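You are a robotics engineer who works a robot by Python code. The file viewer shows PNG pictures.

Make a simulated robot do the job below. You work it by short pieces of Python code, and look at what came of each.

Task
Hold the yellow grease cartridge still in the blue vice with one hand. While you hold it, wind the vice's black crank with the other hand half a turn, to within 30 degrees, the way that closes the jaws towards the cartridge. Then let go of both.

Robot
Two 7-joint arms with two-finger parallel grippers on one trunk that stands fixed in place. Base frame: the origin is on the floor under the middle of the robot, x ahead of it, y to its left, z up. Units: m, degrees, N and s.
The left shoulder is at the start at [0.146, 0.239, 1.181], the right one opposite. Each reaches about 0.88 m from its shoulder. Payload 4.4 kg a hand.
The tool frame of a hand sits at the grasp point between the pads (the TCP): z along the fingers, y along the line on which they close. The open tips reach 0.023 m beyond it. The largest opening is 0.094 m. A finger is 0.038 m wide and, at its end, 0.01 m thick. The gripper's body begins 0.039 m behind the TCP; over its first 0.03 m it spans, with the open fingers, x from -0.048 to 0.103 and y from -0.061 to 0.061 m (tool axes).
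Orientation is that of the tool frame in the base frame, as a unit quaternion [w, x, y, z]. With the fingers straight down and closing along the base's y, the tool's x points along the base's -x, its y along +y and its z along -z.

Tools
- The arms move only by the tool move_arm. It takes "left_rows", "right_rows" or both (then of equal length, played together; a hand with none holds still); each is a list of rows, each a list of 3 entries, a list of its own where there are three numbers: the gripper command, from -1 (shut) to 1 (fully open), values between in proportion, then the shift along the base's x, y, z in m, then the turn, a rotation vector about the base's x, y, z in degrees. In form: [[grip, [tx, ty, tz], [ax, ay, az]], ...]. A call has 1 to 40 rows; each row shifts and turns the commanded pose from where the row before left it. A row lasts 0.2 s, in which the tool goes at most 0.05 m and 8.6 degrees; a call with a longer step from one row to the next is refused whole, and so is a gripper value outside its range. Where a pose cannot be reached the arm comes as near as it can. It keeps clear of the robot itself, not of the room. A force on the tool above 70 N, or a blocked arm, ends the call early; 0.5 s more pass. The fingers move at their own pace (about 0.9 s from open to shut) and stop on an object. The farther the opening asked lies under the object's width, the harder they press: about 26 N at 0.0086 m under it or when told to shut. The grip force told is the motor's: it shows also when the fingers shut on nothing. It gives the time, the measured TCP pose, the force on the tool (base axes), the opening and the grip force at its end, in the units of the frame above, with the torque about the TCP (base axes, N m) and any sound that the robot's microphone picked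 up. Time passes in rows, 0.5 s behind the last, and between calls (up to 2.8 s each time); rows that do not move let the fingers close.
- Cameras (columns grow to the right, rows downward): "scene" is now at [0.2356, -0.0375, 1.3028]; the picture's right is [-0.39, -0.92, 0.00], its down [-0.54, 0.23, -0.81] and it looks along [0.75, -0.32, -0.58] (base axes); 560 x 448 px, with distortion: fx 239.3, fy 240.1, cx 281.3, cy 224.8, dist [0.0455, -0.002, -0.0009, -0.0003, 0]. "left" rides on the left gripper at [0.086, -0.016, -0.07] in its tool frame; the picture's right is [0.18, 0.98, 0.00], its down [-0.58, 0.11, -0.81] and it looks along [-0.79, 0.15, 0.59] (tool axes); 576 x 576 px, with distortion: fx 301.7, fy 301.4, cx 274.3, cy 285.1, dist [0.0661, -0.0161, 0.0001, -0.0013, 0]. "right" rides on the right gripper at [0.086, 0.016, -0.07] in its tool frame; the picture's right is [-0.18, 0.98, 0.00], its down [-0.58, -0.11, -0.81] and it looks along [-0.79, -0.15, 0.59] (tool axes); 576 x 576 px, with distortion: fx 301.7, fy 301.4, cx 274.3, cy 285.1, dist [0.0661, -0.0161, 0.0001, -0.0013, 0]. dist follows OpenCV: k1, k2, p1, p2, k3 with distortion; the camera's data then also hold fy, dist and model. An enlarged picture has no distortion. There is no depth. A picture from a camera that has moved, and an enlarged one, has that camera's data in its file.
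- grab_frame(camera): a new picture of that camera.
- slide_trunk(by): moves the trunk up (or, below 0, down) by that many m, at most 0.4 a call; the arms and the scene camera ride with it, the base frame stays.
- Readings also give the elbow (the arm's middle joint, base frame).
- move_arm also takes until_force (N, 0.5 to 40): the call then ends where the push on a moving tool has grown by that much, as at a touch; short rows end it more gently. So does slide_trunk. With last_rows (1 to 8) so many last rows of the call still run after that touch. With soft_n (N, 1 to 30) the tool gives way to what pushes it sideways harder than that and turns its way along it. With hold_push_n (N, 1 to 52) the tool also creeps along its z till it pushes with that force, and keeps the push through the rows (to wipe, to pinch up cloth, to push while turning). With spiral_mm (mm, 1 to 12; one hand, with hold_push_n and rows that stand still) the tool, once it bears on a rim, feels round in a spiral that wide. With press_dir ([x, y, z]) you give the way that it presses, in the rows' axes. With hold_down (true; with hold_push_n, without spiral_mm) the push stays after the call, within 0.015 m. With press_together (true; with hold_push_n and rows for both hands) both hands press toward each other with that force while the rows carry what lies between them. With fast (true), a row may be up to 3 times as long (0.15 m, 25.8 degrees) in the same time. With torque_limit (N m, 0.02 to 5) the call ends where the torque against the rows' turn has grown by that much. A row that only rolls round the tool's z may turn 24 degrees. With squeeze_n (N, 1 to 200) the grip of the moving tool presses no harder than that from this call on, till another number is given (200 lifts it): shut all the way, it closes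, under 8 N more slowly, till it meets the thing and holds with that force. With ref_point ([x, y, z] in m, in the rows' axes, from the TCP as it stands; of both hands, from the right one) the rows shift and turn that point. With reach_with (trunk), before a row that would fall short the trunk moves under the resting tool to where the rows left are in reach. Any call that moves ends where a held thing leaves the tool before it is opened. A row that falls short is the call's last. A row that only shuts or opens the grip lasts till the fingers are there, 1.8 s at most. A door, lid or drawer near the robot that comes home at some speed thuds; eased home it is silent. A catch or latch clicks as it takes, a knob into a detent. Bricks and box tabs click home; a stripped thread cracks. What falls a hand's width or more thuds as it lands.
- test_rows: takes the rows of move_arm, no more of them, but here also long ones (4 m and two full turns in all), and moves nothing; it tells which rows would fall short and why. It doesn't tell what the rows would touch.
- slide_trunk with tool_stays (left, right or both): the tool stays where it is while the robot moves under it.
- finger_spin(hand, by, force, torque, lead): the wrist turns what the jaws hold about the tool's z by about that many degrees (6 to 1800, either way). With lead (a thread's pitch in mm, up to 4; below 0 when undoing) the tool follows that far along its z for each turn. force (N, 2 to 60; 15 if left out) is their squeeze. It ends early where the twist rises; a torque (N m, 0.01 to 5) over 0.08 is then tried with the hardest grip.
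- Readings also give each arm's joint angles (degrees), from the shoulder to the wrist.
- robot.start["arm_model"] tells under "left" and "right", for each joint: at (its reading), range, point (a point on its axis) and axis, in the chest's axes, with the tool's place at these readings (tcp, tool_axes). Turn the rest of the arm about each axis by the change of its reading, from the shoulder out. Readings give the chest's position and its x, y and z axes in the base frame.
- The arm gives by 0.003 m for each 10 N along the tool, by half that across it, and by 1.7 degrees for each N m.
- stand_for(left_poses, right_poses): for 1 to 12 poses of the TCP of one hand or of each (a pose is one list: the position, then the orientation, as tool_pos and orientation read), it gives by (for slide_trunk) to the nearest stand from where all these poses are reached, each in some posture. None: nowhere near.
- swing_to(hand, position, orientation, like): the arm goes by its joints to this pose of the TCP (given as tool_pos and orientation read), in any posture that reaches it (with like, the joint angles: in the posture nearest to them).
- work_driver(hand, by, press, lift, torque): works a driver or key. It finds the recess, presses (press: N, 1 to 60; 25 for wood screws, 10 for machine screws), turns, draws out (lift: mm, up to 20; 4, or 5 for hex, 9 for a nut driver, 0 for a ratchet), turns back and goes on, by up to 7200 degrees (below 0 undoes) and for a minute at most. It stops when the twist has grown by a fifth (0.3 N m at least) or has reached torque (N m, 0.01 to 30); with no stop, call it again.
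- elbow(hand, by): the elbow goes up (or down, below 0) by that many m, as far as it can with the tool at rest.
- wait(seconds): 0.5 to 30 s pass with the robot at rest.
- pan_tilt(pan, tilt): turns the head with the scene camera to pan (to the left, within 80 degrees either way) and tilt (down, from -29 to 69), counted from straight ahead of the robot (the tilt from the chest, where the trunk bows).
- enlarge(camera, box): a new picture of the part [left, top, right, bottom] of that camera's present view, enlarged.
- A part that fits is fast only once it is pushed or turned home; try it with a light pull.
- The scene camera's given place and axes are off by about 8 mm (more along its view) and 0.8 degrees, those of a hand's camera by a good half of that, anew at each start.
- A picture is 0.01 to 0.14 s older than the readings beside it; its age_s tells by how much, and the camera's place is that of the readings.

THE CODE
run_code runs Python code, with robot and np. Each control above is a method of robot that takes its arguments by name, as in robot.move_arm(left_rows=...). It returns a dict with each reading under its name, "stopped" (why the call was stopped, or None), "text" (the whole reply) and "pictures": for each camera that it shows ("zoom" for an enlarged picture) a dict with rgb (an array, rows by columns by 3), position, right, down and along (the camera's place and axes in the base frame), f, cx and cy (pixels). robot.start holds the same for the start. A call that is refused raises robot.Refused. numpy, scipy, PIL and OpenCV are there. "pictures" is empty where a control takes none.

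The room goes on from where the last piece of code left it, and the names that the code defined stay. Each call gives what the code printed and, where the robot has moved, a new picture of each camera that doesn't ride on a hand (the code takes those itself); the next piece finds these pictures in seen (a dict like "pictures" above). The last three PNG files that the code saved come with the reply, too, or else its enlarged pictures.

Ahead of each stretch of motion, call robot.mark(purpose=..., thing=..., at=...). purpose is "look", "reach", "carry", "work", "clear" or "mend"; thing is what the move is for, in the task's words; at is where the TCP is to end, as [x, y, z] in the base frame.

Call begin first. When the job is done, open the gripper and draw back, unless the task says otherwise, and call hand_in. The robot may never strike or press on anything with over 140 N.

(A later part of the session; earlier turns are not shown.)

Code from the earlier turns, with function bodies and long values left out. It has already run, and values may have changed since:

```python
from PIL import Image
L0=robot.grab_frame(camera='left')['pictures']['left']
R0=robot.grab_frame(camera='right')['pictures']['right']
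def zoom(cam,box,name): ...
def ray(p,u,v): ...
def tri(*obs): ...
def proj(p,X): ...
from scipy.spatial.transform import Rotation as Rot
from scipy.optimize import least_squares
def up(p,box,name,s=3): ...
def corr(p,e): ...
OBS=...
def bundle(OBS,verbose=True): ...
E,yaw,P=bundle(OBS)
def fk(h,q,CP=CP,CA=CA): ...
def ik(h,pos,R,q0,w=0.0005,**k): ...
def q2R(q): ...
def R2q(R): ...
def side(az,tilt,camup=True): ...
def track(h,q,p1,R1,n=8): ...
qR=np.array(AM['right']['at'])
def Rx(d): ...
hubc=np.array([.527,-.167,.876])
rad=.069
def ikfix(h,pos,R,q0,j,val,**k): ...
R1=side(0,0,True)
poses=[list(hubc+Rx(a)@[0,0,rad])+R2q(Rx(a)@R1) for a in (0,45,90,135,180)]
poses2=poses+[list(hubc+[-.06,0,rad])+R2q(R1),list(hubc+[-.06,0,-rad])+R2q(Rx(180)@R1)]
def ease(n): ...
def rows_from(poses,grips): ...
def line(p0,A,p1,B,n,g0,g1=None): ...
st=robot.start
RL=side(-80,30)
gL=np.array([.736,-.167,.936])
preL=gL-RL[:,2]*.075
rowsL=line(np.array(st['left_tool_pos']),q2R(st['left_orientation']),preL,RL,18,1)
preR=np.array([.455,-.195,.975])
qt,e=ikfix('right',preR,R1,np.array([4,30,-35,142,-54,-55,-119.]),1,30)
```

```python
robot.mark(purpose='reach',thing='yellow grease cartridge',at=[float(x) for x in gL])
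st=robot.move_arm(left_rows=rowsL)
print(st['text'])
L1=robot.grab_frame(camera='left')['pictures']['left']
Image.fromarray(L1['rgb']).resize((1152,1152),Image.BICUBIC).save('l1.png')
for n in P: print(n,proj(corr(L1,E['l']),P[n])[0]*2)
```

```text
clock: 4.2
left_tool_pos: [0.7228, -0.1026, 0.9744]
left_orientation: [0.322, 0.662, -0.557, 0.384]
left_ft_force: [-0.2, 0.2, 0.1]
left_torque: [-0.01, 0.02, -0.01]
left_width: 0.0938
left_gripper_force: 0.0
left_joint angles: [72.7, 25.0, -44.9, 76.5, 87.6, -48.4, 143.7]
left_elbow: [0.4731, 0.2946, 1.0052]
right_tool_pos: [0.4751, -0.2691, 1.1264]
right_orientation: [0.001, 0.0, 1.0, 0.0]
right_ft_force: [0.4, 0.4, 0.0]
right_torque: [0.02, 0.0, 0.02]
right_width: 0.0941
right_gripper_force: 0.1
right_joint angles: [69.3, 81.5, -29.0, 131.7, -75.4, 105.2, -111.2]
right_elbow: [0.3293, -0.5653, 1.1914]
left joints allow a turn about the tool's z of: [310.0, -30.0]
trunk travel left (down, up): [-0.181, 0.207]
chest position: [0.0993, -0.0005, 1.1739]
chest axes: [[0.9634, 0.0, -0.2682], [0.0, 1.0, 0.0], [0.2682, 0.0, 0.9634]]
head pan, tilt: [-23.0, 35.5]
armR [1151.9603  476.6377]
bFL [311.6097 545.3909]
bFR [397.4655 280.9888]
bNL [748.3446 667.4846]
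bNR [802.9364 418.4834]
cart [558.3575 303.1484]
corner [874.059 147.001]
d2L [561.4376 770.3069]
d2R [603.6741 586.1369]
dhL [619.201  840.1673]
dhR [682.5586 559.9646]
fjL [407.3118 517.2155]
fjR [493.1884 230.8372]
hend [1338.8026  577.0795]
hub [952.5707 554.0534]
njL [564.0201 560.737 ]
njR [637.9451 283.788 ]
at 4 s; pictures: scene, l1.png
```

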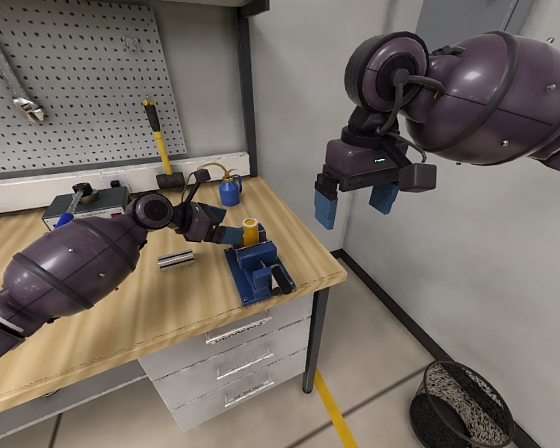

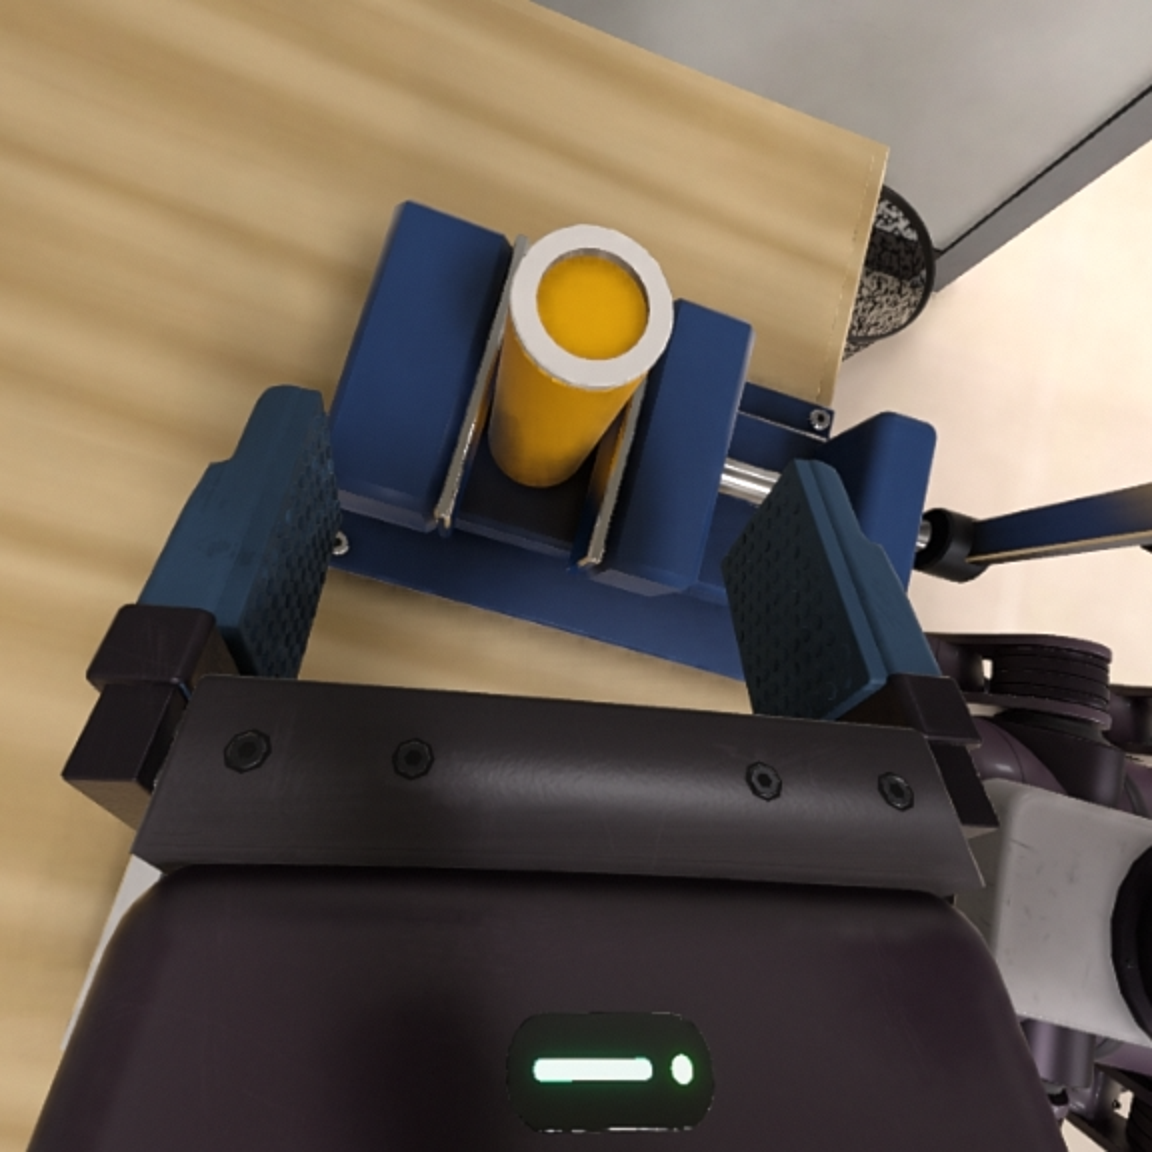

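```python
ZL2=zoom('left',[160,95,360,295],'zl2')
ZL3=zoom('left',[376,170,576,370],'zl3')
ZL4=zoom('left',[25,180,505,460],'zl4')
```

```text
zl2 2.90 times; it has an f, cx and cy of its own (576, 576, 3) {'position': array([ 0.736 , -0.0825,  1.0839]), 'right': array([-0.9519, -0.2626,  0.1579]), 'down': array([-0.2803,  0.9544, -0.1026]), 'along': array([-0.1237, -0.1419, -0.9821]), 'f': 875.4, 'cx': 328.1, 'cy': 543.5, 'age_s': 0.044}
zl3 2.91 times; it has an f, cx and cy of its own (576, 576, 3) {'position': array([ 0.736 , -0.0825,  1.0839]), 'right': array([-0.9519, -0.2626,  0.1579]), 'down': array([-0.2803,  0.9544, -0.1026]), 'along': array([-0.1237, -0.1419, -0.9821]), 'f': 879.4, 'cx': -273.2, 'cy': 330.9, 'age_s': 0.044}
zl4 1.24 times; it has an f, cx and cy of its own (576, 576, 3) {'position': array([ 0.736 , -0.0825,  1.0839]), 'right': array([-0.9519, -0.2626,  0.1579]), 'down': array([-0.2803,  0.9544, -0.1026]), 'along': array([-0.1237, -0.1419, -0.9821]), 'f': 374.5, 'cx': 297.7, 'cy': 246.1, 'age_s': 0.044}
at 4 s; pictures: zl2.png, zl3.png, zl4.png
```

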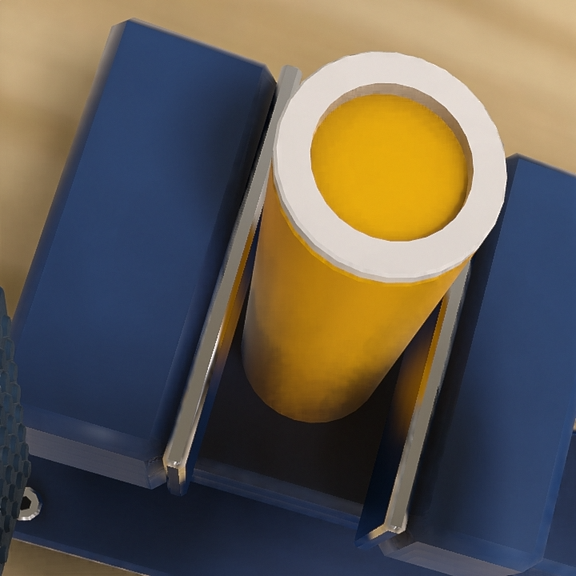

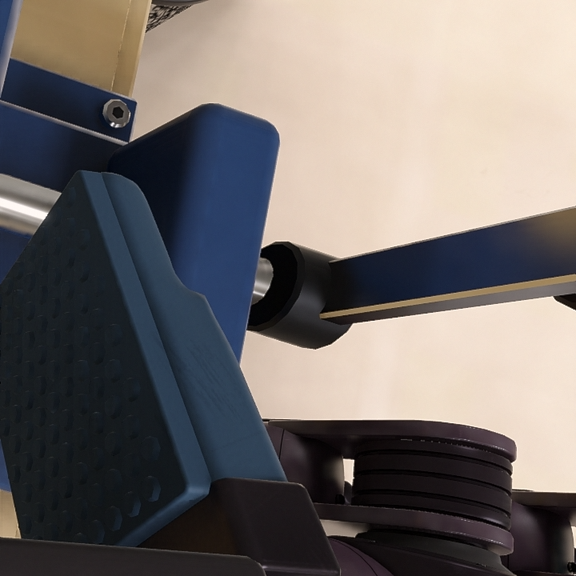

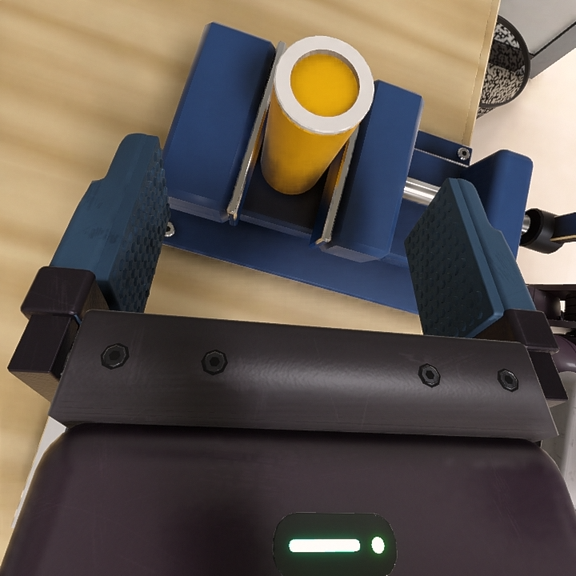

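```python
OBS2=OBS+[('cart','l',ZL2,391.5,162.5),('fjR','l',ZL2,290,66),('fjL','l',ZL2,172,464),('njL','l',ZL2,397,531),('bFL','l',ZL2,26,503),('bNR','l',ZL3,117,113),('corner','l',L1,444,73.5)]
def toolcam(p,pos,q):
    R=q2R(q);c=dict(p);c['position']=R.T@(np.array(p['position'])-pos)
    for k in('right','down','along'):c[k]=R.T@p[k]
    return c
TL=toolcam(L0,robot.start['left_tool_pos'],robot.start['left_orientation']);TR=toolcam(R0,robot.start['right_tool_pos'],robot.start['right_orientation'])
TL1=toolcam(L1,st['left_tool_pos'],st['left_orientation'])
for T in (TL,TL1,TR):print(T['position'],T['along'])
GO=[(0,-1,'l',123.2,374.8),(1,-1,'l',205.8,378.8),(1,1,'l',381.8,390.2),(0,1,'l',447.8,395.2),(0,-1,'r',77,385.5),(1,-1,'r',153.5,380),(1,1,'r',360.5,366),(0,1,'r',462,360.5)]
def bundle2(OBS,verbose=True):
    names=sorted({o[0] for o in OBS})
    X0=np.array([P[n] if n in P else tri(*[o[2:] for o in OBS if o[0]==n])[0] for n in names])
    views=sorted({tuple(o[2]['position']) for o in OBS});nv=len(views)
    ci={'s':0,'r':1,'l':2}
    sig=np.array([[.005,.005,.008]+[np.radians(.55)]*3,[.003,.003,.004]+[np.radians(.3)]*3,[.003,.003,.004]+[np.radians(.3)]*3])
    k0=25+nv*6
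    def res(x,det=False):
        E=x[:18].reshape(3,6);yaw=x[18];G=x[19:25].reshape(2,3);V=x[25:k0].reshape(nv,6);P=dict(zip(names,x[k0:].reshape(-1,3)))
        r=[];cache={}
        for n,c,p,u,v in OBS:
            s=1.0 if 'dist' in p else max(1.5,p['f']/900)
            if n[:2] in('nj','fj','dh','d2','co'):s*=2
            if id(p) not in cache:cache[id(p)]=corr(p,E[ci[c]]+V[views.index(tuple(p['position']))])
            d=(proj(cache[id(p)],P[n])[0]-[u,v])
            if det and np.abs(d).max()>1.5*s:print('  big',n,c,d)
            r+=list(d/s)
        Tc={'l':corr(TL,E[2]),'r':corr(TR,E[1])}
        for i,sg,c,u,v in GO:
            d=proj(Tc[c],G[i]*[1,sg,1])[0]-[u,v];r+=list(d/.7)
            if det and np.abs(d).max()>1:print('  grip',i,sg,c,d)
        r+=list((E/sig).ravel())+list((V/np.array([.0007]*3+[np.radians(.08)]*3)).ravel())
        ax=np.array([np.cos(yaw),np.sin(yaw),0]);ay=np.array([-ax[1],ax[0],0])
        t=.0005
        for a,b in [('bNL','bNR'),('bFL','bFR'),('njL','njR'),('fjL','fjR')]:
            r+=[(P[a]-P[b])@ax/t,(P[a]-P[b])[2]/t,((P[a]+P[b])/2-P['hub'])@ay/t]
        r+=[(P['bNL']-P['bFL'])[2]/t,(P['njL']-P['fjL'])[2]/t,(P['bNL']-P['bFL'])@ay/t]
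        return np.array(r)
    s=least_squares(res,np.r_[np.zeros(19),[.03,.04,-.05,.03,.02,-.05],np.zeros(nv*6),X0.ravel()],x_scale=.01,max_nfev=60)
    res(s.x,True)
    sd=np.sqrt(np.diag(np.linalg.inv(s.jac.T@s.jac)))
    E=s.x[:18].reshape(3,6);Pn=dict(zip(names,s.x[k0:].reshape(-1,3)))
    if verbose:
        print('cost',s.cost,'yaw',np.degrees(s.x[18]),np.degrees(sd[18]),'G',s.x[19:25]);print(E[:,:3],np.degrees(E[:,3:]))
        for n,d in zip(names,sd[k0:].reshape(-1,3)):print(n,Pn[n],d)
    return dict(zip('srl',E)),s.x[18],Pn
E,yaw,P=bundle2(OBS2)
c=corr(ZL2,E['l']);print('dia',230/c['f']*((P['cart']-c['position'])@c['along']))
```

```text
[ 0.087  -0.0164 -0.0717] [-0.7925  0.1486  0.5915]
[ 0.0862 -0.0166 -0.0697] [-0.7928  0.1477  0.5913]
[ 0.0865  0.0152 -0.0701] [-0.792  -0.1493  0.5921]
cost 12.573251426585237 yaw 0.021474888721558918 0.16733641880170086 G [ 0.0237  0.04   -0.0483  0.0235  0.022  -0.0483]
[[ 0.0033 -0.0028 -0.0055]
 [ 0.0017  0.0022  0.0019]
 [-0.0007 -0.0041 -0.0081]] [[ 0.3025  0.538   0.1498]
 [-0.2379 -0.3374 -0.0423]
 [ 0.3633 -0.3065  0.1781]]
armR [ 0.5647 -0.1773  0.9553] [0.0016 0.001  0.0021]
bFL [ 0.7952 -0.1095  0.8349] [0.0011 0.0011 0.002 ]
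bFR [ 0.7953 -0.2294  0.835 ] [0.0012 0.0015 0.002 ]
bNL [ 0.6015 -0.1094  0.8348] [0.0012 0.001  0.0019]
bNR [ 0.6017 -0.2296  0.8347] [0.0013 0.0012 0.0019]
cart [ 0.7293 -0.1694  0.9578] [0.0011 0.0012 0.0017]
corner [ 0.5887 -0.398   0.8149] [0.0021 0.0027 0.0031]
d2L [0.6023 0.0011 0.5304] [0.0031 0.0022 0.0078]
d2R [ 0.604  -0.1739  0.5237] [0.0056 0.0027 0.0138]
dhL [0.6026 0.0009 0.7238] [0.0021 0.0014 0.0041]
dhR [ 0.6028 -0.1742  0.7235] [0.0034 0.0017 0.007 ]
fjL [ 0.7539 -0.1199  0.9038] [0.0011 0.0011 0.0018]
fjR [ 0.7541 -0.2184  0.9037] [0.0012 0.0014 0.0018]
hend [ 0.4967 -0.1695  0.9503] [0.0015 0.001  0.0022]
hub [ 0.5542 -0.1694  0.8824] [0.0015 0.001  0.0023]
njL [ 0.7026 -0.1199  0.9041] [0.0012 0.0011 0.0018]
njR [ 0.7028 -0.2188  0.9042] [0.0013 0.0014 0.0018]
dia 0.03822351355014072
at 4 s; pictures: none, as the robot has not moved
```

```python
preR=np.array([.448,-.172,.955]);RpreR=side(0,-12)
qt,e=ikfix('right',preR,RpreR,np.array([4,30,-35,142,-54,-55,-119.]),1,30);print(qt,e)
def fingerpts(p,R,w=.094):
    g=np.array([[x,s*(w/2+y),z] for x in(-.019,0,.019) for s in(-1,1) for y in(0,.012) for z in np.linspace(-.039,.023,5)])
    return p+g@R.T
def dhandle(X):
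    dx=np.maximum(0,np.maximum(.4967-X[:,0],X[:,0]-.565));dr=np.maximum(0,np.hypot(X[:,1]+.1695,X[:,2]-.950)-.0125);return np.hypot(dx,dr).min()
for s in list(np.linspace(0,.8,9))+[.85,.9,.95,1]:
    p,R,pts=fk('right',qR+(qt-qR)*s);print(round(s,2),p,R[:,2].round(2),'elbow',pts[3],'handle',round(dhandle(fingerpts(p,R)),3))
print(robot.stand_for(right_poses=[list(preR)+R2q(RpreR)])['text'])
```

```text
[   0.7044   30.      -34.9161  139.8101  -73.6604  -46.7035 -104.794 ] 2.7699752752124574e-11
0.0 [ 0.4751 -0.2703  1.1256] [ 0.  0. -1.] elbow [ 0.327  -0.5683  1.1889] handle 0.146
0.1 [ 0.4731 -0.2156  1.0787] [-0.06  0.28 -0.96] elbow [ 0.3348 -0.5626  1.1451] handle 0.107
0.2 [ 0.464  -0.1636  1.047 ] [-0.11  0.55 -0.83] elbow [ 0.3339 -0.5557  1.0988] handle 0.045
0.3 [ 0.4534 -0.1186  1.0302] [-0.13  0.78 -0.62] elbow [ 0.324  -0.5472  1.0519] handle 0.041
0.4 [ 0.4463 -0.0845  1.0254] [-0.08  0.93 -0.36] elbow [ 0.3053 -0.5367  1.0061] handle 0.055
0.5 [ 0.4452 -0.0646  1.0273] [ 0.05  0.99 -0.09] elbow [ 0.2783 -0.5239  0.9632] handle 0.08
0.6 [ 0.4503 -0.0603  1.0296] [0.24 0.96 0.15] elbow [ 0.2438 -0.5086  0.9247] handle 0.098
0.7 [ 0.4587 -0.0718  1.0264] [0.47 0.82 0.31] elbow [ 0.2031 -0.4904  0.8919] handle 0.079
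0.8 [ 0.4652 -0.0969  1.0135] [0.7  0.6  0.38] elbow [ 0.1575 -0.4691  0.8661] handle 0.049
0.85 [ 0.4658 -0.1136  1.0028] [0.8  0.47 0.38] elbow [ 0.1334 -0.4573  0.8561] handle 0.037
0.9 [ 0.4636 -0.1321  0.9892] [0.88 0.32 0.34] elbow [ 0.1087 -0.4447  0.848 ] handle 0.022
0.95 [ 0.4578 -0.1518  0.9731] [0.94 0.16 0.29] elbow [ 0.0836 -0.4313  0.8421] handle 0.018
1 [ 0.448 -0.172  0.955] [ 0.98 -0.    0.21] elbow [ 0.0584 -0.4171  0.8382] handle 0.04
by: 0.0
at 4 s; pictures: scene
```

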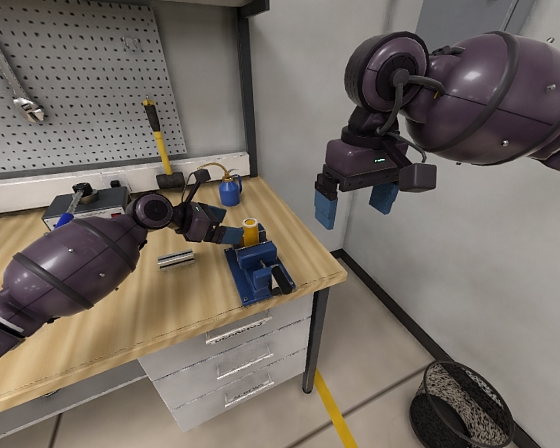

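```python
def bodypts(p,R):
    g=np.array([[x,y,z] for x in np.linspace(-.048,.103,9) for y in np.linspace(-.065,.065,9) for z in (-.039,-.07,-.11)])
    return p+g@R.T
preR=np.array([.438,-.185,.958]);RpreR=side(0,-14)
for j2 in (15,25,35,45):
    q,e=ikfix('right',preR,RpreR,np.array([4,30,-35,142,-54,-55,-119.]),1,j2)
    d=[dhandle(np.r_[fingerpts(*fk('right',qR+(q-qR)*s)[:2]),bodypts(*fk('right',qR+(q-qR)*s)[:2])]) for s in np.linspace(0,1,41)]
    print(q.round(1),round(e,4),round(min(d),3),np.argmin(d)/40)
qt,e=ikfix('right',preR,RpreR,np.array([4,30,-35,142,-54,-55,-119.]),1,30)
print(robot.stand_for(right_poses=[list(preR)+R2q(RpreR)])['text'])
```

```text
[ -10.5   15.   -23.6  140.2  -76.4  -25.6 -107.9] 0.0 0.023 0.325
[  -5.8   25.   -29.1  140.5  -77.8  -37.1 -102.8] 0.0 0.02 0.35
[  0.4  35.  -36.2 140.8 -77.5 -49.5 -98.9] 0.0 0.019 0.375
[  9.4  45.  -46.1 141.2 -76.5 -63.2 -95.2] 0.0 0.018 0.375
by: 0.0
at 4 s; pictures: scene
```

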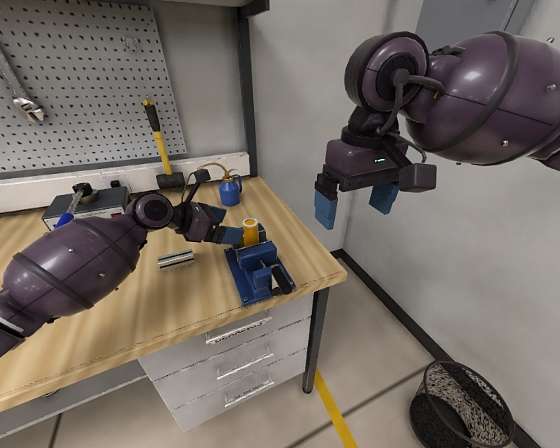

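```python
out=[]
for x in (.44,.45,.46):
  for y in (-.17,-.19):
    for z in (.945,.96,.975):
      for t in (0,-6,-12,-18):
        pr=np.array([x,y,z]);q,e=ikfix('right',pr,side(0,t),qt,1,28)
        if q[3]>141.5:continue
        d=[]
        for s in np.linspace(.15,1,25):
            p,R,_=fk('right',qR+(q-qR)*s);d.append(dhandle(np.r_[fingerpts(p,R),bodypts(p,R)]))
        out.append((round(min(d),4),x,y,z,t,q.round(0)))
for o in sorted(out,key=lambda o:-o[0])[:8]:print(o)
```

```text
(np.float64(0.0261), 0.46, -0.17, 0.975, -12, array([   3.,   28.,  -33.,  141.,  -67.,  -46., -111.]))
(np.float64(0.0233), 0.45, -0.19, 0.96, -12, array([  -3.,   28.,  -29.,  141.,  -71.,  -41., -106.]))
(np.float64(0.0217), 0.45, -0.19, 0.945, -6, array([  -3.,   28.,  -29.,  141.,  -62.,  -43., -113.]))
(np.float64(0.0216), 0.44, -0.17, 0.96, -12, array([  -1.,   28.,  -34.,  141.,  -74.,  -45., -107.]))
(np.float64(0.0207), 0.45, -0.17, 0.96, -12, array([   0.,   28.,  -34.,  140.,  -72.,  -45., -107.]))
(np.float64(0.0202), 0.45, -0.19, 0.975, -18, array([ -2.,  28., -29., 140., -80., -40., -99.]))
(np.float64(0.0198), 0.44, -0.19, 0.975, -18, array([ -4.,  28., -30., 141., -81., -39., -99.]))
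(np.float64(0.0187), 0.46, -0.19, 0.975, -18, array([  -0.,   28.,  -29.,  139.,  -78.,  -40., -100.]))
at 4 s; pictures: none, as the robot has not moved
```

```python
preR=np.array([.457,-.175,.972]);RpreR=side(0,-12)
qt,e=ikfix('right',preR,RpreR,qt,1,28);print(qt)
robot.mark(purpose='reach',thing="vice's black crank",at=[.522,-.1695,.950])
st=robot.swing_to(hand='right',position=[float(x) for x in preR],orientation=R2q(RpreR),like=[float(x) for x in qt])
print(st['text'])
R1p=robot.grab_frame(camera='right')['pictures']['right']
Image.fromarray(R1p['rgb']).resize((1152,1152),Image.BICUBIC).save('r1.png')
for n in P: print(n,proj(corr(R1p,E['r']),P[n])[0]*2)
```

```text
[   1.4371   28.      -31.9719  141.3925  -68.1264  -44.9908 -110.4631]
Traceback (most recent call last):
  File "code16", line 4, in <module>
    st=robot.swing_to(hand='right',position=[float(x) for x in preR],orientation=R2q(RpreR),like=[float(x) for x in qt])
Refused: it found no way there; nothing moved
at 4 s; pictures: scene
```

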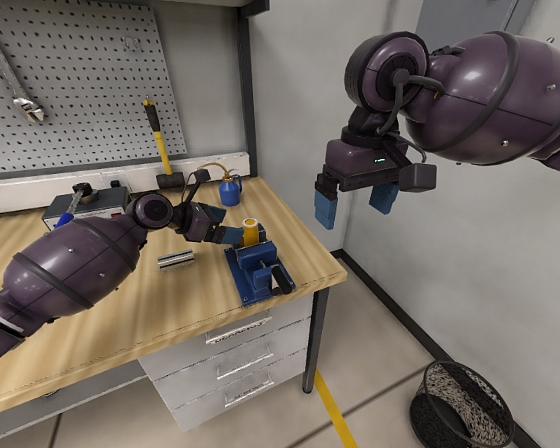

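```python
pR=np.array(st['right_tool_pos']);RRn=q2R(st['right_orientation'])
gR=np.array([.522,-.1695,.950])
def jrows(qa,qb,n,g=1):
    ps=[fk('right',qa+(qb-qa)*s)[:2] for s in np.linspace(0,1,n+1)]
    return rows_from(ps,[g]*n)
r=jrows(qR,qt,26);print(max(np.linalg.norm(x[2]) for x in r))
print('joint path:',robot.test_rows(right_rows=r)['text'])
print('straight:',robot.test_rows(right_rows=line(pR,RRn,preR,RpreR,28,1))['text'])
print('straight to grip:',robot.test_rows(right_rows=line(pR,RRn,gR,R1,28,1))['text'])
```

```text
8.373111026813747
joint path: every row is in reach
straight: right hand would fall short: row 16, 17, 18, 19, 20, 21, 23 (row 16: joint 4 at its end (1 is at the shoulder); short by 0.007 m and 7.0 degrees; another posture of the arm reaches the last pose; with reach_with the robot looks for a place from which the rows are in reach)
straight to grip: right hand would fall short: row 26, 27 (row 26: the arm would meet the robot's body; short by 0.007 m and 6.0 degrees; another posture of the arm reaches the last pose; with reach_with the robot looks for a place from which the rows are in reach)
at 4 s; pictures: scene
```

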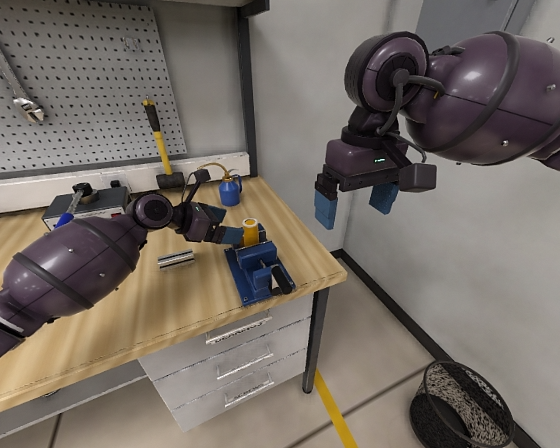

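```python
hubc=np.array([.522,-.1694,.8815]);rad=.069
def crank_rows(a0,a1,n,g=-1,RR=None,eased=False):
    RR=R1 if RR is None else RR
    s=ease(n) if eased else np.linspace(0,1,n+1)
    return rows_from([(hubc+Rx(a)@[0,0,rad],Rx(a)@RR) for a in a0+(a1-a0)*s],[g]*n)
tail=line(preR,RpreR,gR,R1,2,1)+crank_rows(0,180,9)+[[1,[-.06,0,0],[0,0,0]]]
t=robot.test_rows(right_rows=r+tail);print(t['text'],[k for k in t])
# wrist-point straight path with the joint path's orientations, lifted over the handle
def path2(n,lift,blend):
    ps=[];s_=ease(n)
    for s in s_:
        p,R,_=fk('right',qR+(qt-qR)*s)
        p=p+(1-s)*(pR-fk('right',qR)[0])
        p=p*(1-blend)+blend*(pR+(preR-pR)*s)+np.array([0,0,lift*np.sin(np.pi*s)])
        ps.append((p,R))
    return ps
for lift,blend in [(0,0),(.015,0),(.015,.3),(.015,.6)]:
    ps=path2(29,lift,blend);rr=rows_from(ps,[1]*29)
    q=qR.copy();j4=[]
    for p,R in ps:
        w=p-R[:,2]*.162;j4.append(np.linalg.norm(w-[.146,-.24,1.181]))
    tl=line(preR,RpreR,gR,R1,1,1)+crank_rows(0,180,9)+[[1,[-.06,0,0],[0,0,0]]]
    print(lift,blend,round(max(np.linalg.norm(x[2]) for x in rr),2),'clear',round(min(dhandle(np.r_[fingerpts(p,R),bodypts(p,R)]) for p,R in ps),3),'minreach',round(min(j4),3),robot.test_rows(right_rows=rr+tl)['text'])
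```

```text
every row is in reach ['stopped', 'text', 'every row is in reach', 'pictures']
0 0 8.16 clear 0.026 minreach 0.294 every row is in reach
0.015 0 8.16 clear 0.03 minreach 0.294 every row is in reach
0.015 0.3 8.16 clear 0.031 minreach 0.294 every row is in reach
0.015 0.6 8.16 clear 0.033 minreach 0.294 every row is in reach
at 4 s; pictures: scene
```

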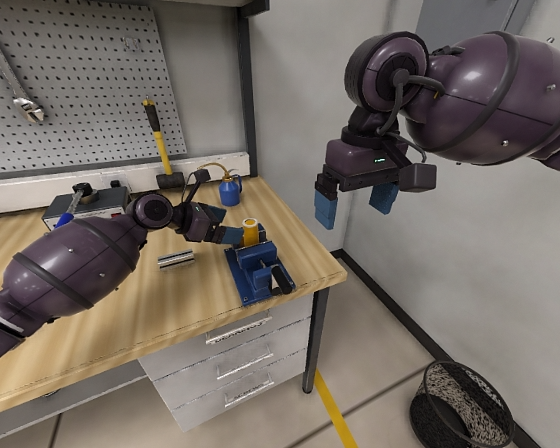

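```python
ps=path2(29,.015,.5);rr=rows_from(ps,np.interp(np.arange(29),[0,16,26,28],[1,1,.35,.35]))
t=robot.test_rows(right_rows=rr+tl);print(t['text'])
assert 'every row' in t['text']
robot.mark(purpose='reach',thing="vice's black crank",at=[.522,-.1695,.950])
st=robot.move_arm(right_rows=rr)
print(st['text'])
R1p=robot.grab_frame(camera='right')['pictures']['right']
Image.fromarray(R1p['rgb']).resize((1152,1152),Image.BICUBIC).save('r1.png')
for n in P: print(n,proj(corr(R1p,E['r']),P[n])[0]*2)
```

```text
every row is in reach
clock: 10.5
left_tool_pos: [0.7228, -0.1028, 0.9741]
left_orientation: [0.322, 0.662, -0.557, 0.384]
left_ft_force: [0.8, 0.1, 0.7]
left_torque: [-0.04, 0.0, 0.0]
left_width: 0.0938
left_gripper_force: 0.0
left_joint angles: [72.8, 25.1, -44.9, 76.8, 87.4, -48.5, 144.0]
left_elbow: [0.4733, 0.2961, 1.0041]
right_tool_pos: [0.4584, -0.1767, 0.9709]
right_orientation: [0.001, 0.631, 0.0, 0.776]
right_ft_force: [0.3, -0.7, 0.9]
right_torque: [0.01, -0.02, 0.03]
right_width: 0.0629
right_gripper_force: 0.0
right_joint angles: [-7.2, 10.3, -22.0, 141.0, -59.5, -25.7, -126.8]
right_elbow: [-0.0, -0.3017, 0.815]
right joints allow a turn about the tool's z of: [110.0, -70.0]
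trunk travel left (down, up): [-0.181, 0.207]
chest position: [0.1003, -0.0007, 1.1729]
chest axes: [[0.9626, 0.0, -0.2711], [0.0, 1.0, 0.0003], [0.2711, -0.0002, 0.9626]]
head pan, tilt: [-23.0, 35.5]
armR [567.3673 364.9199]
bFL [510.2853 402.5101]
bFR [670.9235 377.2276]
bNL [477.6868 576.0612]
bNR [713.013  550.4598]
cart [557.5345 227.3654]
corner [1115.2119  559.972 ]
d2L [444.8081 842.0154]
d2R [647.176  835.0219]
dhL [360.8773 713.1004]
dhR [622.9544 692.2599]
fjL [495.8319 329.6093]
fjR [654.6335 301.5395]
hend [535.2541 502.4498]
hub [576.6512 554.3927]
njL [486.3066 364.2   ]
njR [663.3332 334.2565]
at 10 s; pictures: scene, r1.png
```

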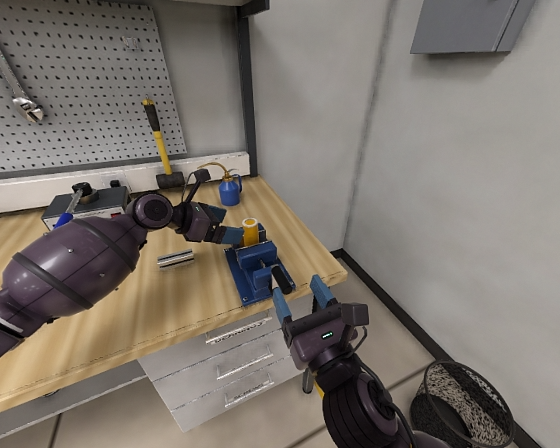

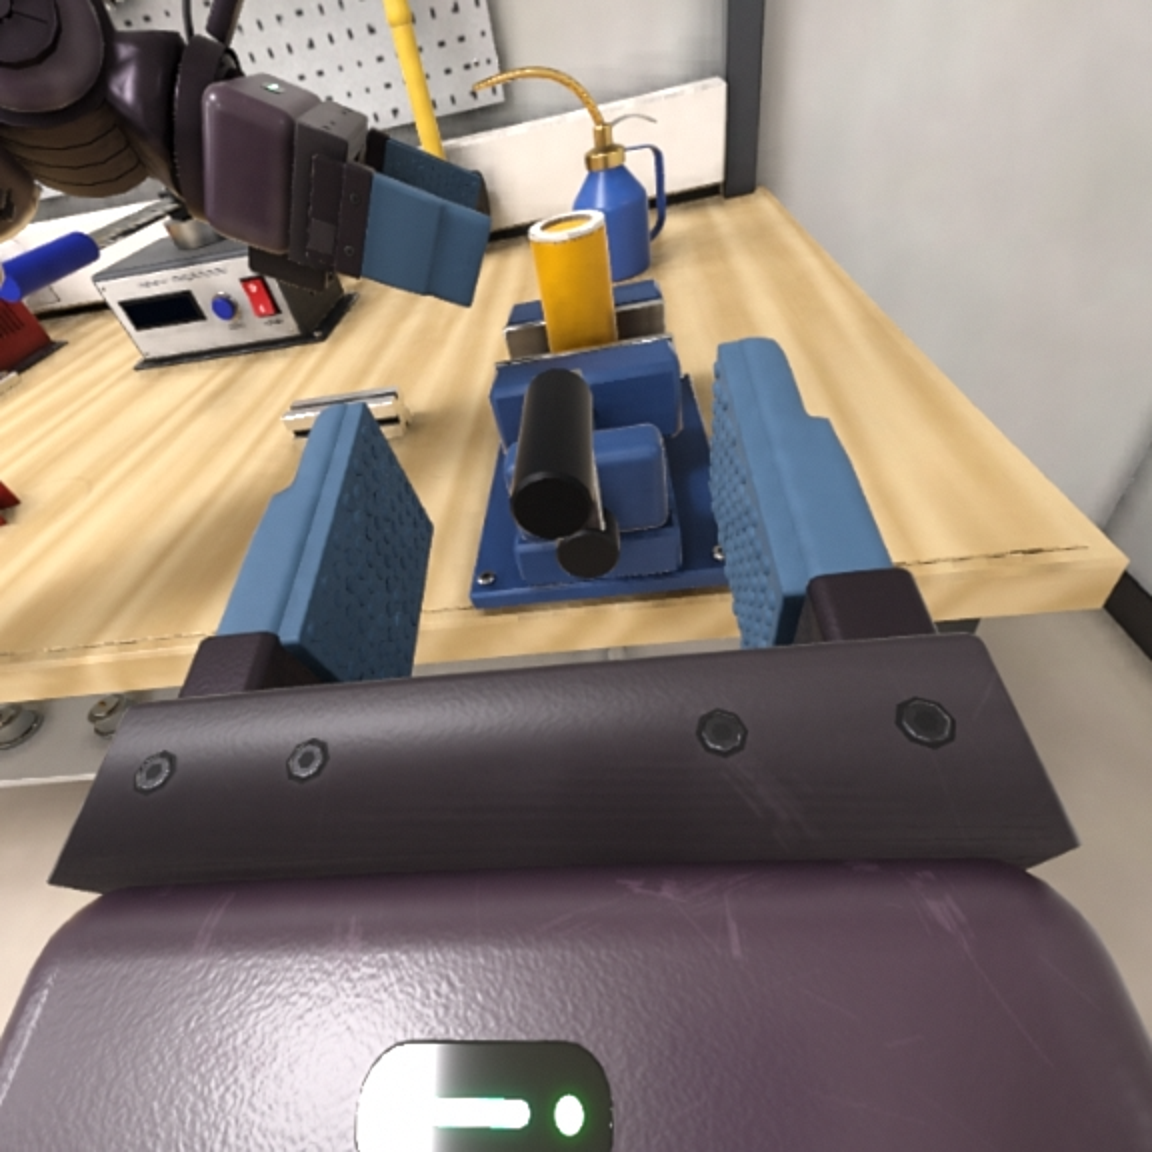

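```python
ZR3=zoom('right',[230,170,370,310],'zr3')
up(ZR3,[0,0,576,576],'zr3b',2)
ZR4=zoom('right',[235,90,345,200],'zr4')
```

```text
zr3 4.13 times; it has an f, cx and cy of its own (576, 576, 3) {'position': array([ 0.3712, -0.1934,  1.0414]), 'right': array([ 0.0367, -0.9832, -0.1783]), 'down': array([-0.6695,  0.1082, -0.7348]), 'along': array([ 0.7418,  0.1464, -0.6544]), 'f': 1247.0, 'cx': 182.5, 'cy': 472.4, 'age_s': 0.029}
zr4 5.28 times; it has an f, cx and cy of its own (576, 576, 3) {'position': array([ 0.3712, -0.1934,  1.0414]), 'right': array([ 0.0367, -0.9832, -0.1783]), 'down': array([-0.6695,  0.1082, -0.7348]), 'along': array([ 0.7418,  0.1464, -0.6544]), 'f': 1591.9, 'cx': 205.7, 'cy': 1014.0, 'age_s': 0.029}
at 10 s; pictures: zr3.png, zr3b.png, zr4.png
```

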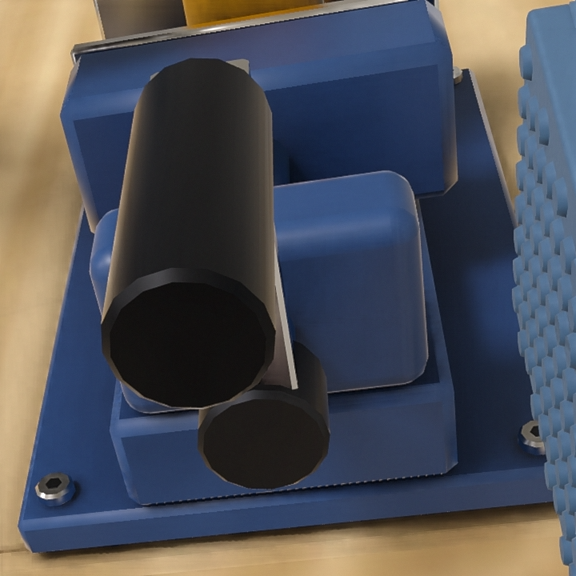

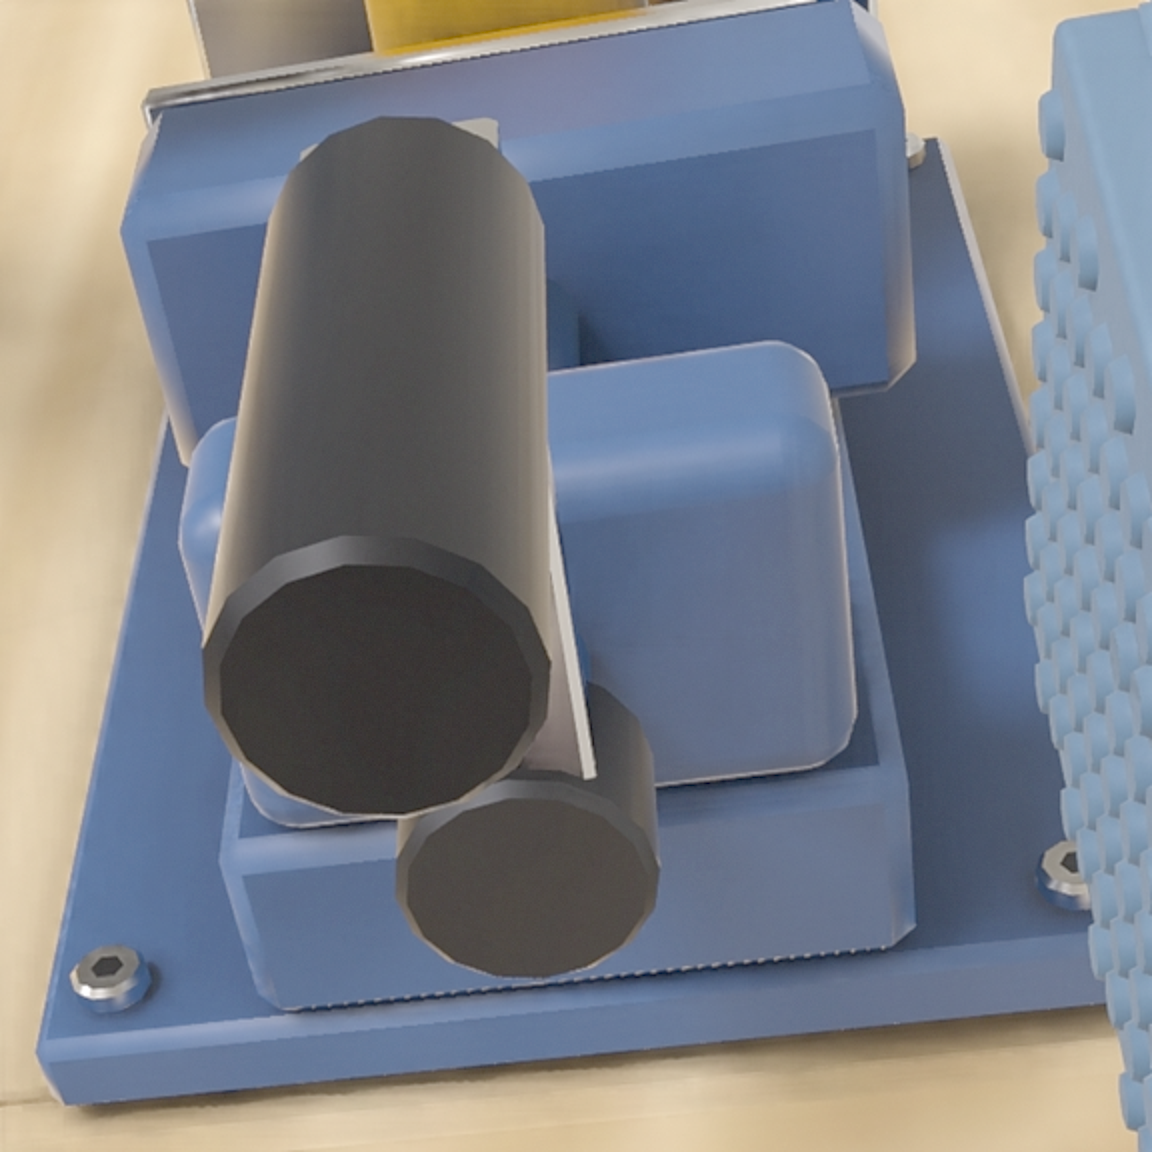

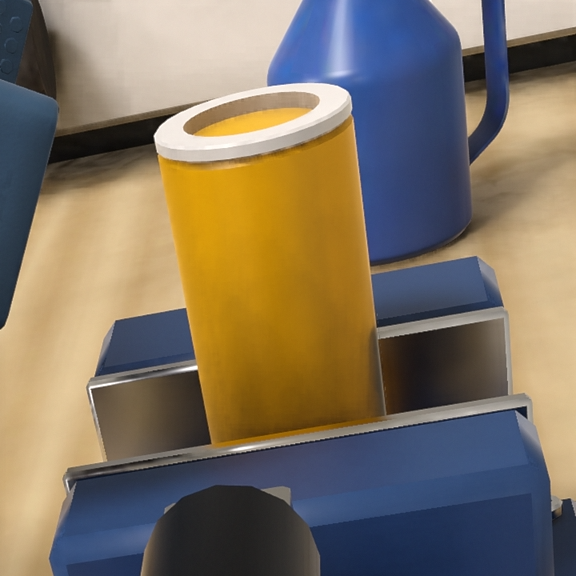

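```python
OBS3=OBS2+[('hend','r',ZR3,188,344.5),('hub','r',ZR3,263.5,443),('bNL','r',ZR3,53,482),('bNR','r',ZR3,535.5,430.5),('armR','r',ZR3,248,59),('cart','r',ZR4,251,114.5),('fjL','r',ZR4,89,379),('fjR','r',ZR4,505,308),('njL','r',ZR4,66,470),('njR','r',ZR4,528,395),('corner','r',R1p,564.5,281)]
E,yaw,P=bundle2(OBS3)
print('crank',P['hend']-P['hub'])
c=corr(ZR3,E['r']);print('handle dia',173/c['f']*((P['hend']-c['position'])@c['along']))
def cur(h):return np.array(st[h+'_tool_pos']),q2R(st[h+'_orientation'])
def fknow(h):return fk(h,st[h+'_joint angles'],CP=np.array(st['chest position']),CA=np.array(st['chest axes']).T)[0]
print('L cmd',preL,'read',cur('left')[0],'fk',fknow('left'));print('R cmd',preR,'read',cur('right')[0],'fk',fknow('right'))
print(robot.test_rows(right_rows=line(*cur('right'),gR,R1,7,.35)+crank_rows(0,180,26)+[[1,[-.06,0,0],[0,0,0]]])['text'])
```

```text
cost 21.254053021688872 yaw -0.021174904275596464 0.12940006338443855 G [ 0.0318  0.0363 -0.0508  0.0317  0.02   -0.0509]
[[ 0.0042 -0.0006 -0.0083]
 [-0.0003  0.0009 -0.0002]
 [ 0.0016 -0.0047 -0.0094]] [[ 0.5212  0.6235  0.236 ]
 [-0.5205 -0.3554 -0.058 ]
 [ 0.3159 -0.5705  0.198 ]]
armR [ 0.564  -0.1786  0.9543] [0.0013 0.0006 0.0013]
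bFL [ 0.7952 -0.1109  0.835 ] [0.001  0.0007 0.0012]
bFR [ 0.7953 -0.2311  0.8352] [0.0011 0.0009 0.0012]
bNL [ 0.6008 -0.1106  0.8348] [0.0011 0.0006 0.0011]
bNR [ 0.6009 -0.2309  0.8346] [0.0012 0.0006 0.0011]
cart [ 0.7283 -0.1708  0.9591] [0.0009 0.0006 0.0012]
corner [ 0.5876 -0.4011  0.8139] [0.0019 0.002  0.0023]
d2L [ 0.6026 -0.0001  0.5292] [0.003  0.0021 0.0073]
d2R [ 0.6047 -0.1757  0.5216] [0.0056 0.0025 0.0134]
dhL [0.6024 0.0001 0.7226] [0.002  0.0013 0.0036]
dhR [ 0.6028 -0.1757  0.7224] [0.0034 0.0014 0.0067]
fjL [ 0.7533 -0.1214  0.9042] [0.001  0.0007 0.0012]
fjR [ 0.7535 -0.2203  0.9042] [0.001  0.0007 0.0012]
hend [ 0.4954 -0.1707  0.9494] [0.0013 0.0006 0.0014]
hub [ 0.5535 -0.1708  0.8813] [0.0013 0.0006 0.0014]
njL [ 0.7018 -0.1214  0.9044] [0.0011 0.0007 0.0012]
njR [ 0.7019 -0.2204  0.9044] [0.0012 0.0007 0.0012]
crank [-0.0581  0.0001  0.0681]
handle dia 0.02160338600306691
L cmd [ 0.7247 -0.103   0.9735] read [ 0.7228 -0.1028  0.9741] fk [ 0.723  -0.1034  0.9733]
R cmd [ 0.457 -0.175  0.972] read [ 0.4584 -0.1767  0.9709] fk [ 0.4578 -0.1762  0.9719]
every row is in reach
at 10 s; pictures: scene
```

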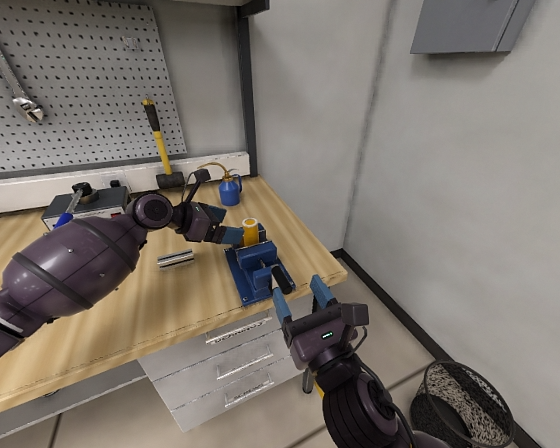

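```python
gL=np.array([.7285,-.1700,.941]);gR=np.array([.520,-.1707,.9494]);hubc=np.array([.520,-.1708,.8813]);rad=.0681
robot.mark(purpose='reach',thing='yellow grease cartridge and the black crank',at=[float(x) for x in gL])
st=robot.move_arm(left_rows=line(*cur('left'),gL,RL,8,1,.25),right_rows=line(*cur('right'),gR,R1,8,.35,-.05))
print(st['text'])
L2=robot.grab_frame(camera='left')['pictures']['left'];R2p=robot.grab_frame(camera='right')['pictures']['right']
Image.fromarray(L2['rgb']).resize((1152,1152),Image.BICUBIC).save('l2.png');Image.fromarray(R2p['rgb']).resize((1152,1152),Image.BICUBIC).save('r2.png')
print(proj(corr(L2,E['l']),P['cart'])*2,proj(corr(R2p,E['r']),P['hend'])*2)
```

```text
clock: 12.6
left_tool_pos: [0.7309, -0.1685, 0.9411]
left_orientation: [0.323, 0.664, -0.556, 0.382]
left_ft_force: [0.0, -1.1, 0.0]
left_torque: [-0.02, 0.0, 0.01]
left_width: 0.0601
left_gripper_force: 0.0
left_joint angles: [75.3, 15.2, -46.3, 64.6, 86.0, -45.7, 139.9]
left_elbow: [0.4736, 0.2273, 0.9985]
right_tool_pos: [0.5173, -0.1683, 0.9511]
right_orientation: [0.0, 0.704, 0.002, 0.71]
right_ft_force: [0.1, -1.6, 0.8]
right_torque: [0.0, 0.01, -0.02]
right_width: 0.0441
right_gripper_force: 0.0
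right_joint angles: [5.9, 16.3, -22.8, 136.0, -41.4, -43.3, -135.9]
right_elbow: [0.0915, -0.3371, 0.8028]
left joints allow a turn about the tool's z of: [310.0, -30.0]
right joints allow a turn about the tool's z of: [80.0, -120.0]
trunk travel left (down, up): [-0.181, 0.207]
chest position: [0.1003, -0.0005, 1.1729]
chest axes: [[0.9626, 0.0, -0.271], [0.0, 1.0, 0.0], [0.271, 0.0, 0.9626]]
head pan, tilt: [-23.0, 35.5]
[[575.2735 557.456 ]] [[556.4514 646.6842]]
at 13 s; pictures: scene, l2.png, r2.png
```

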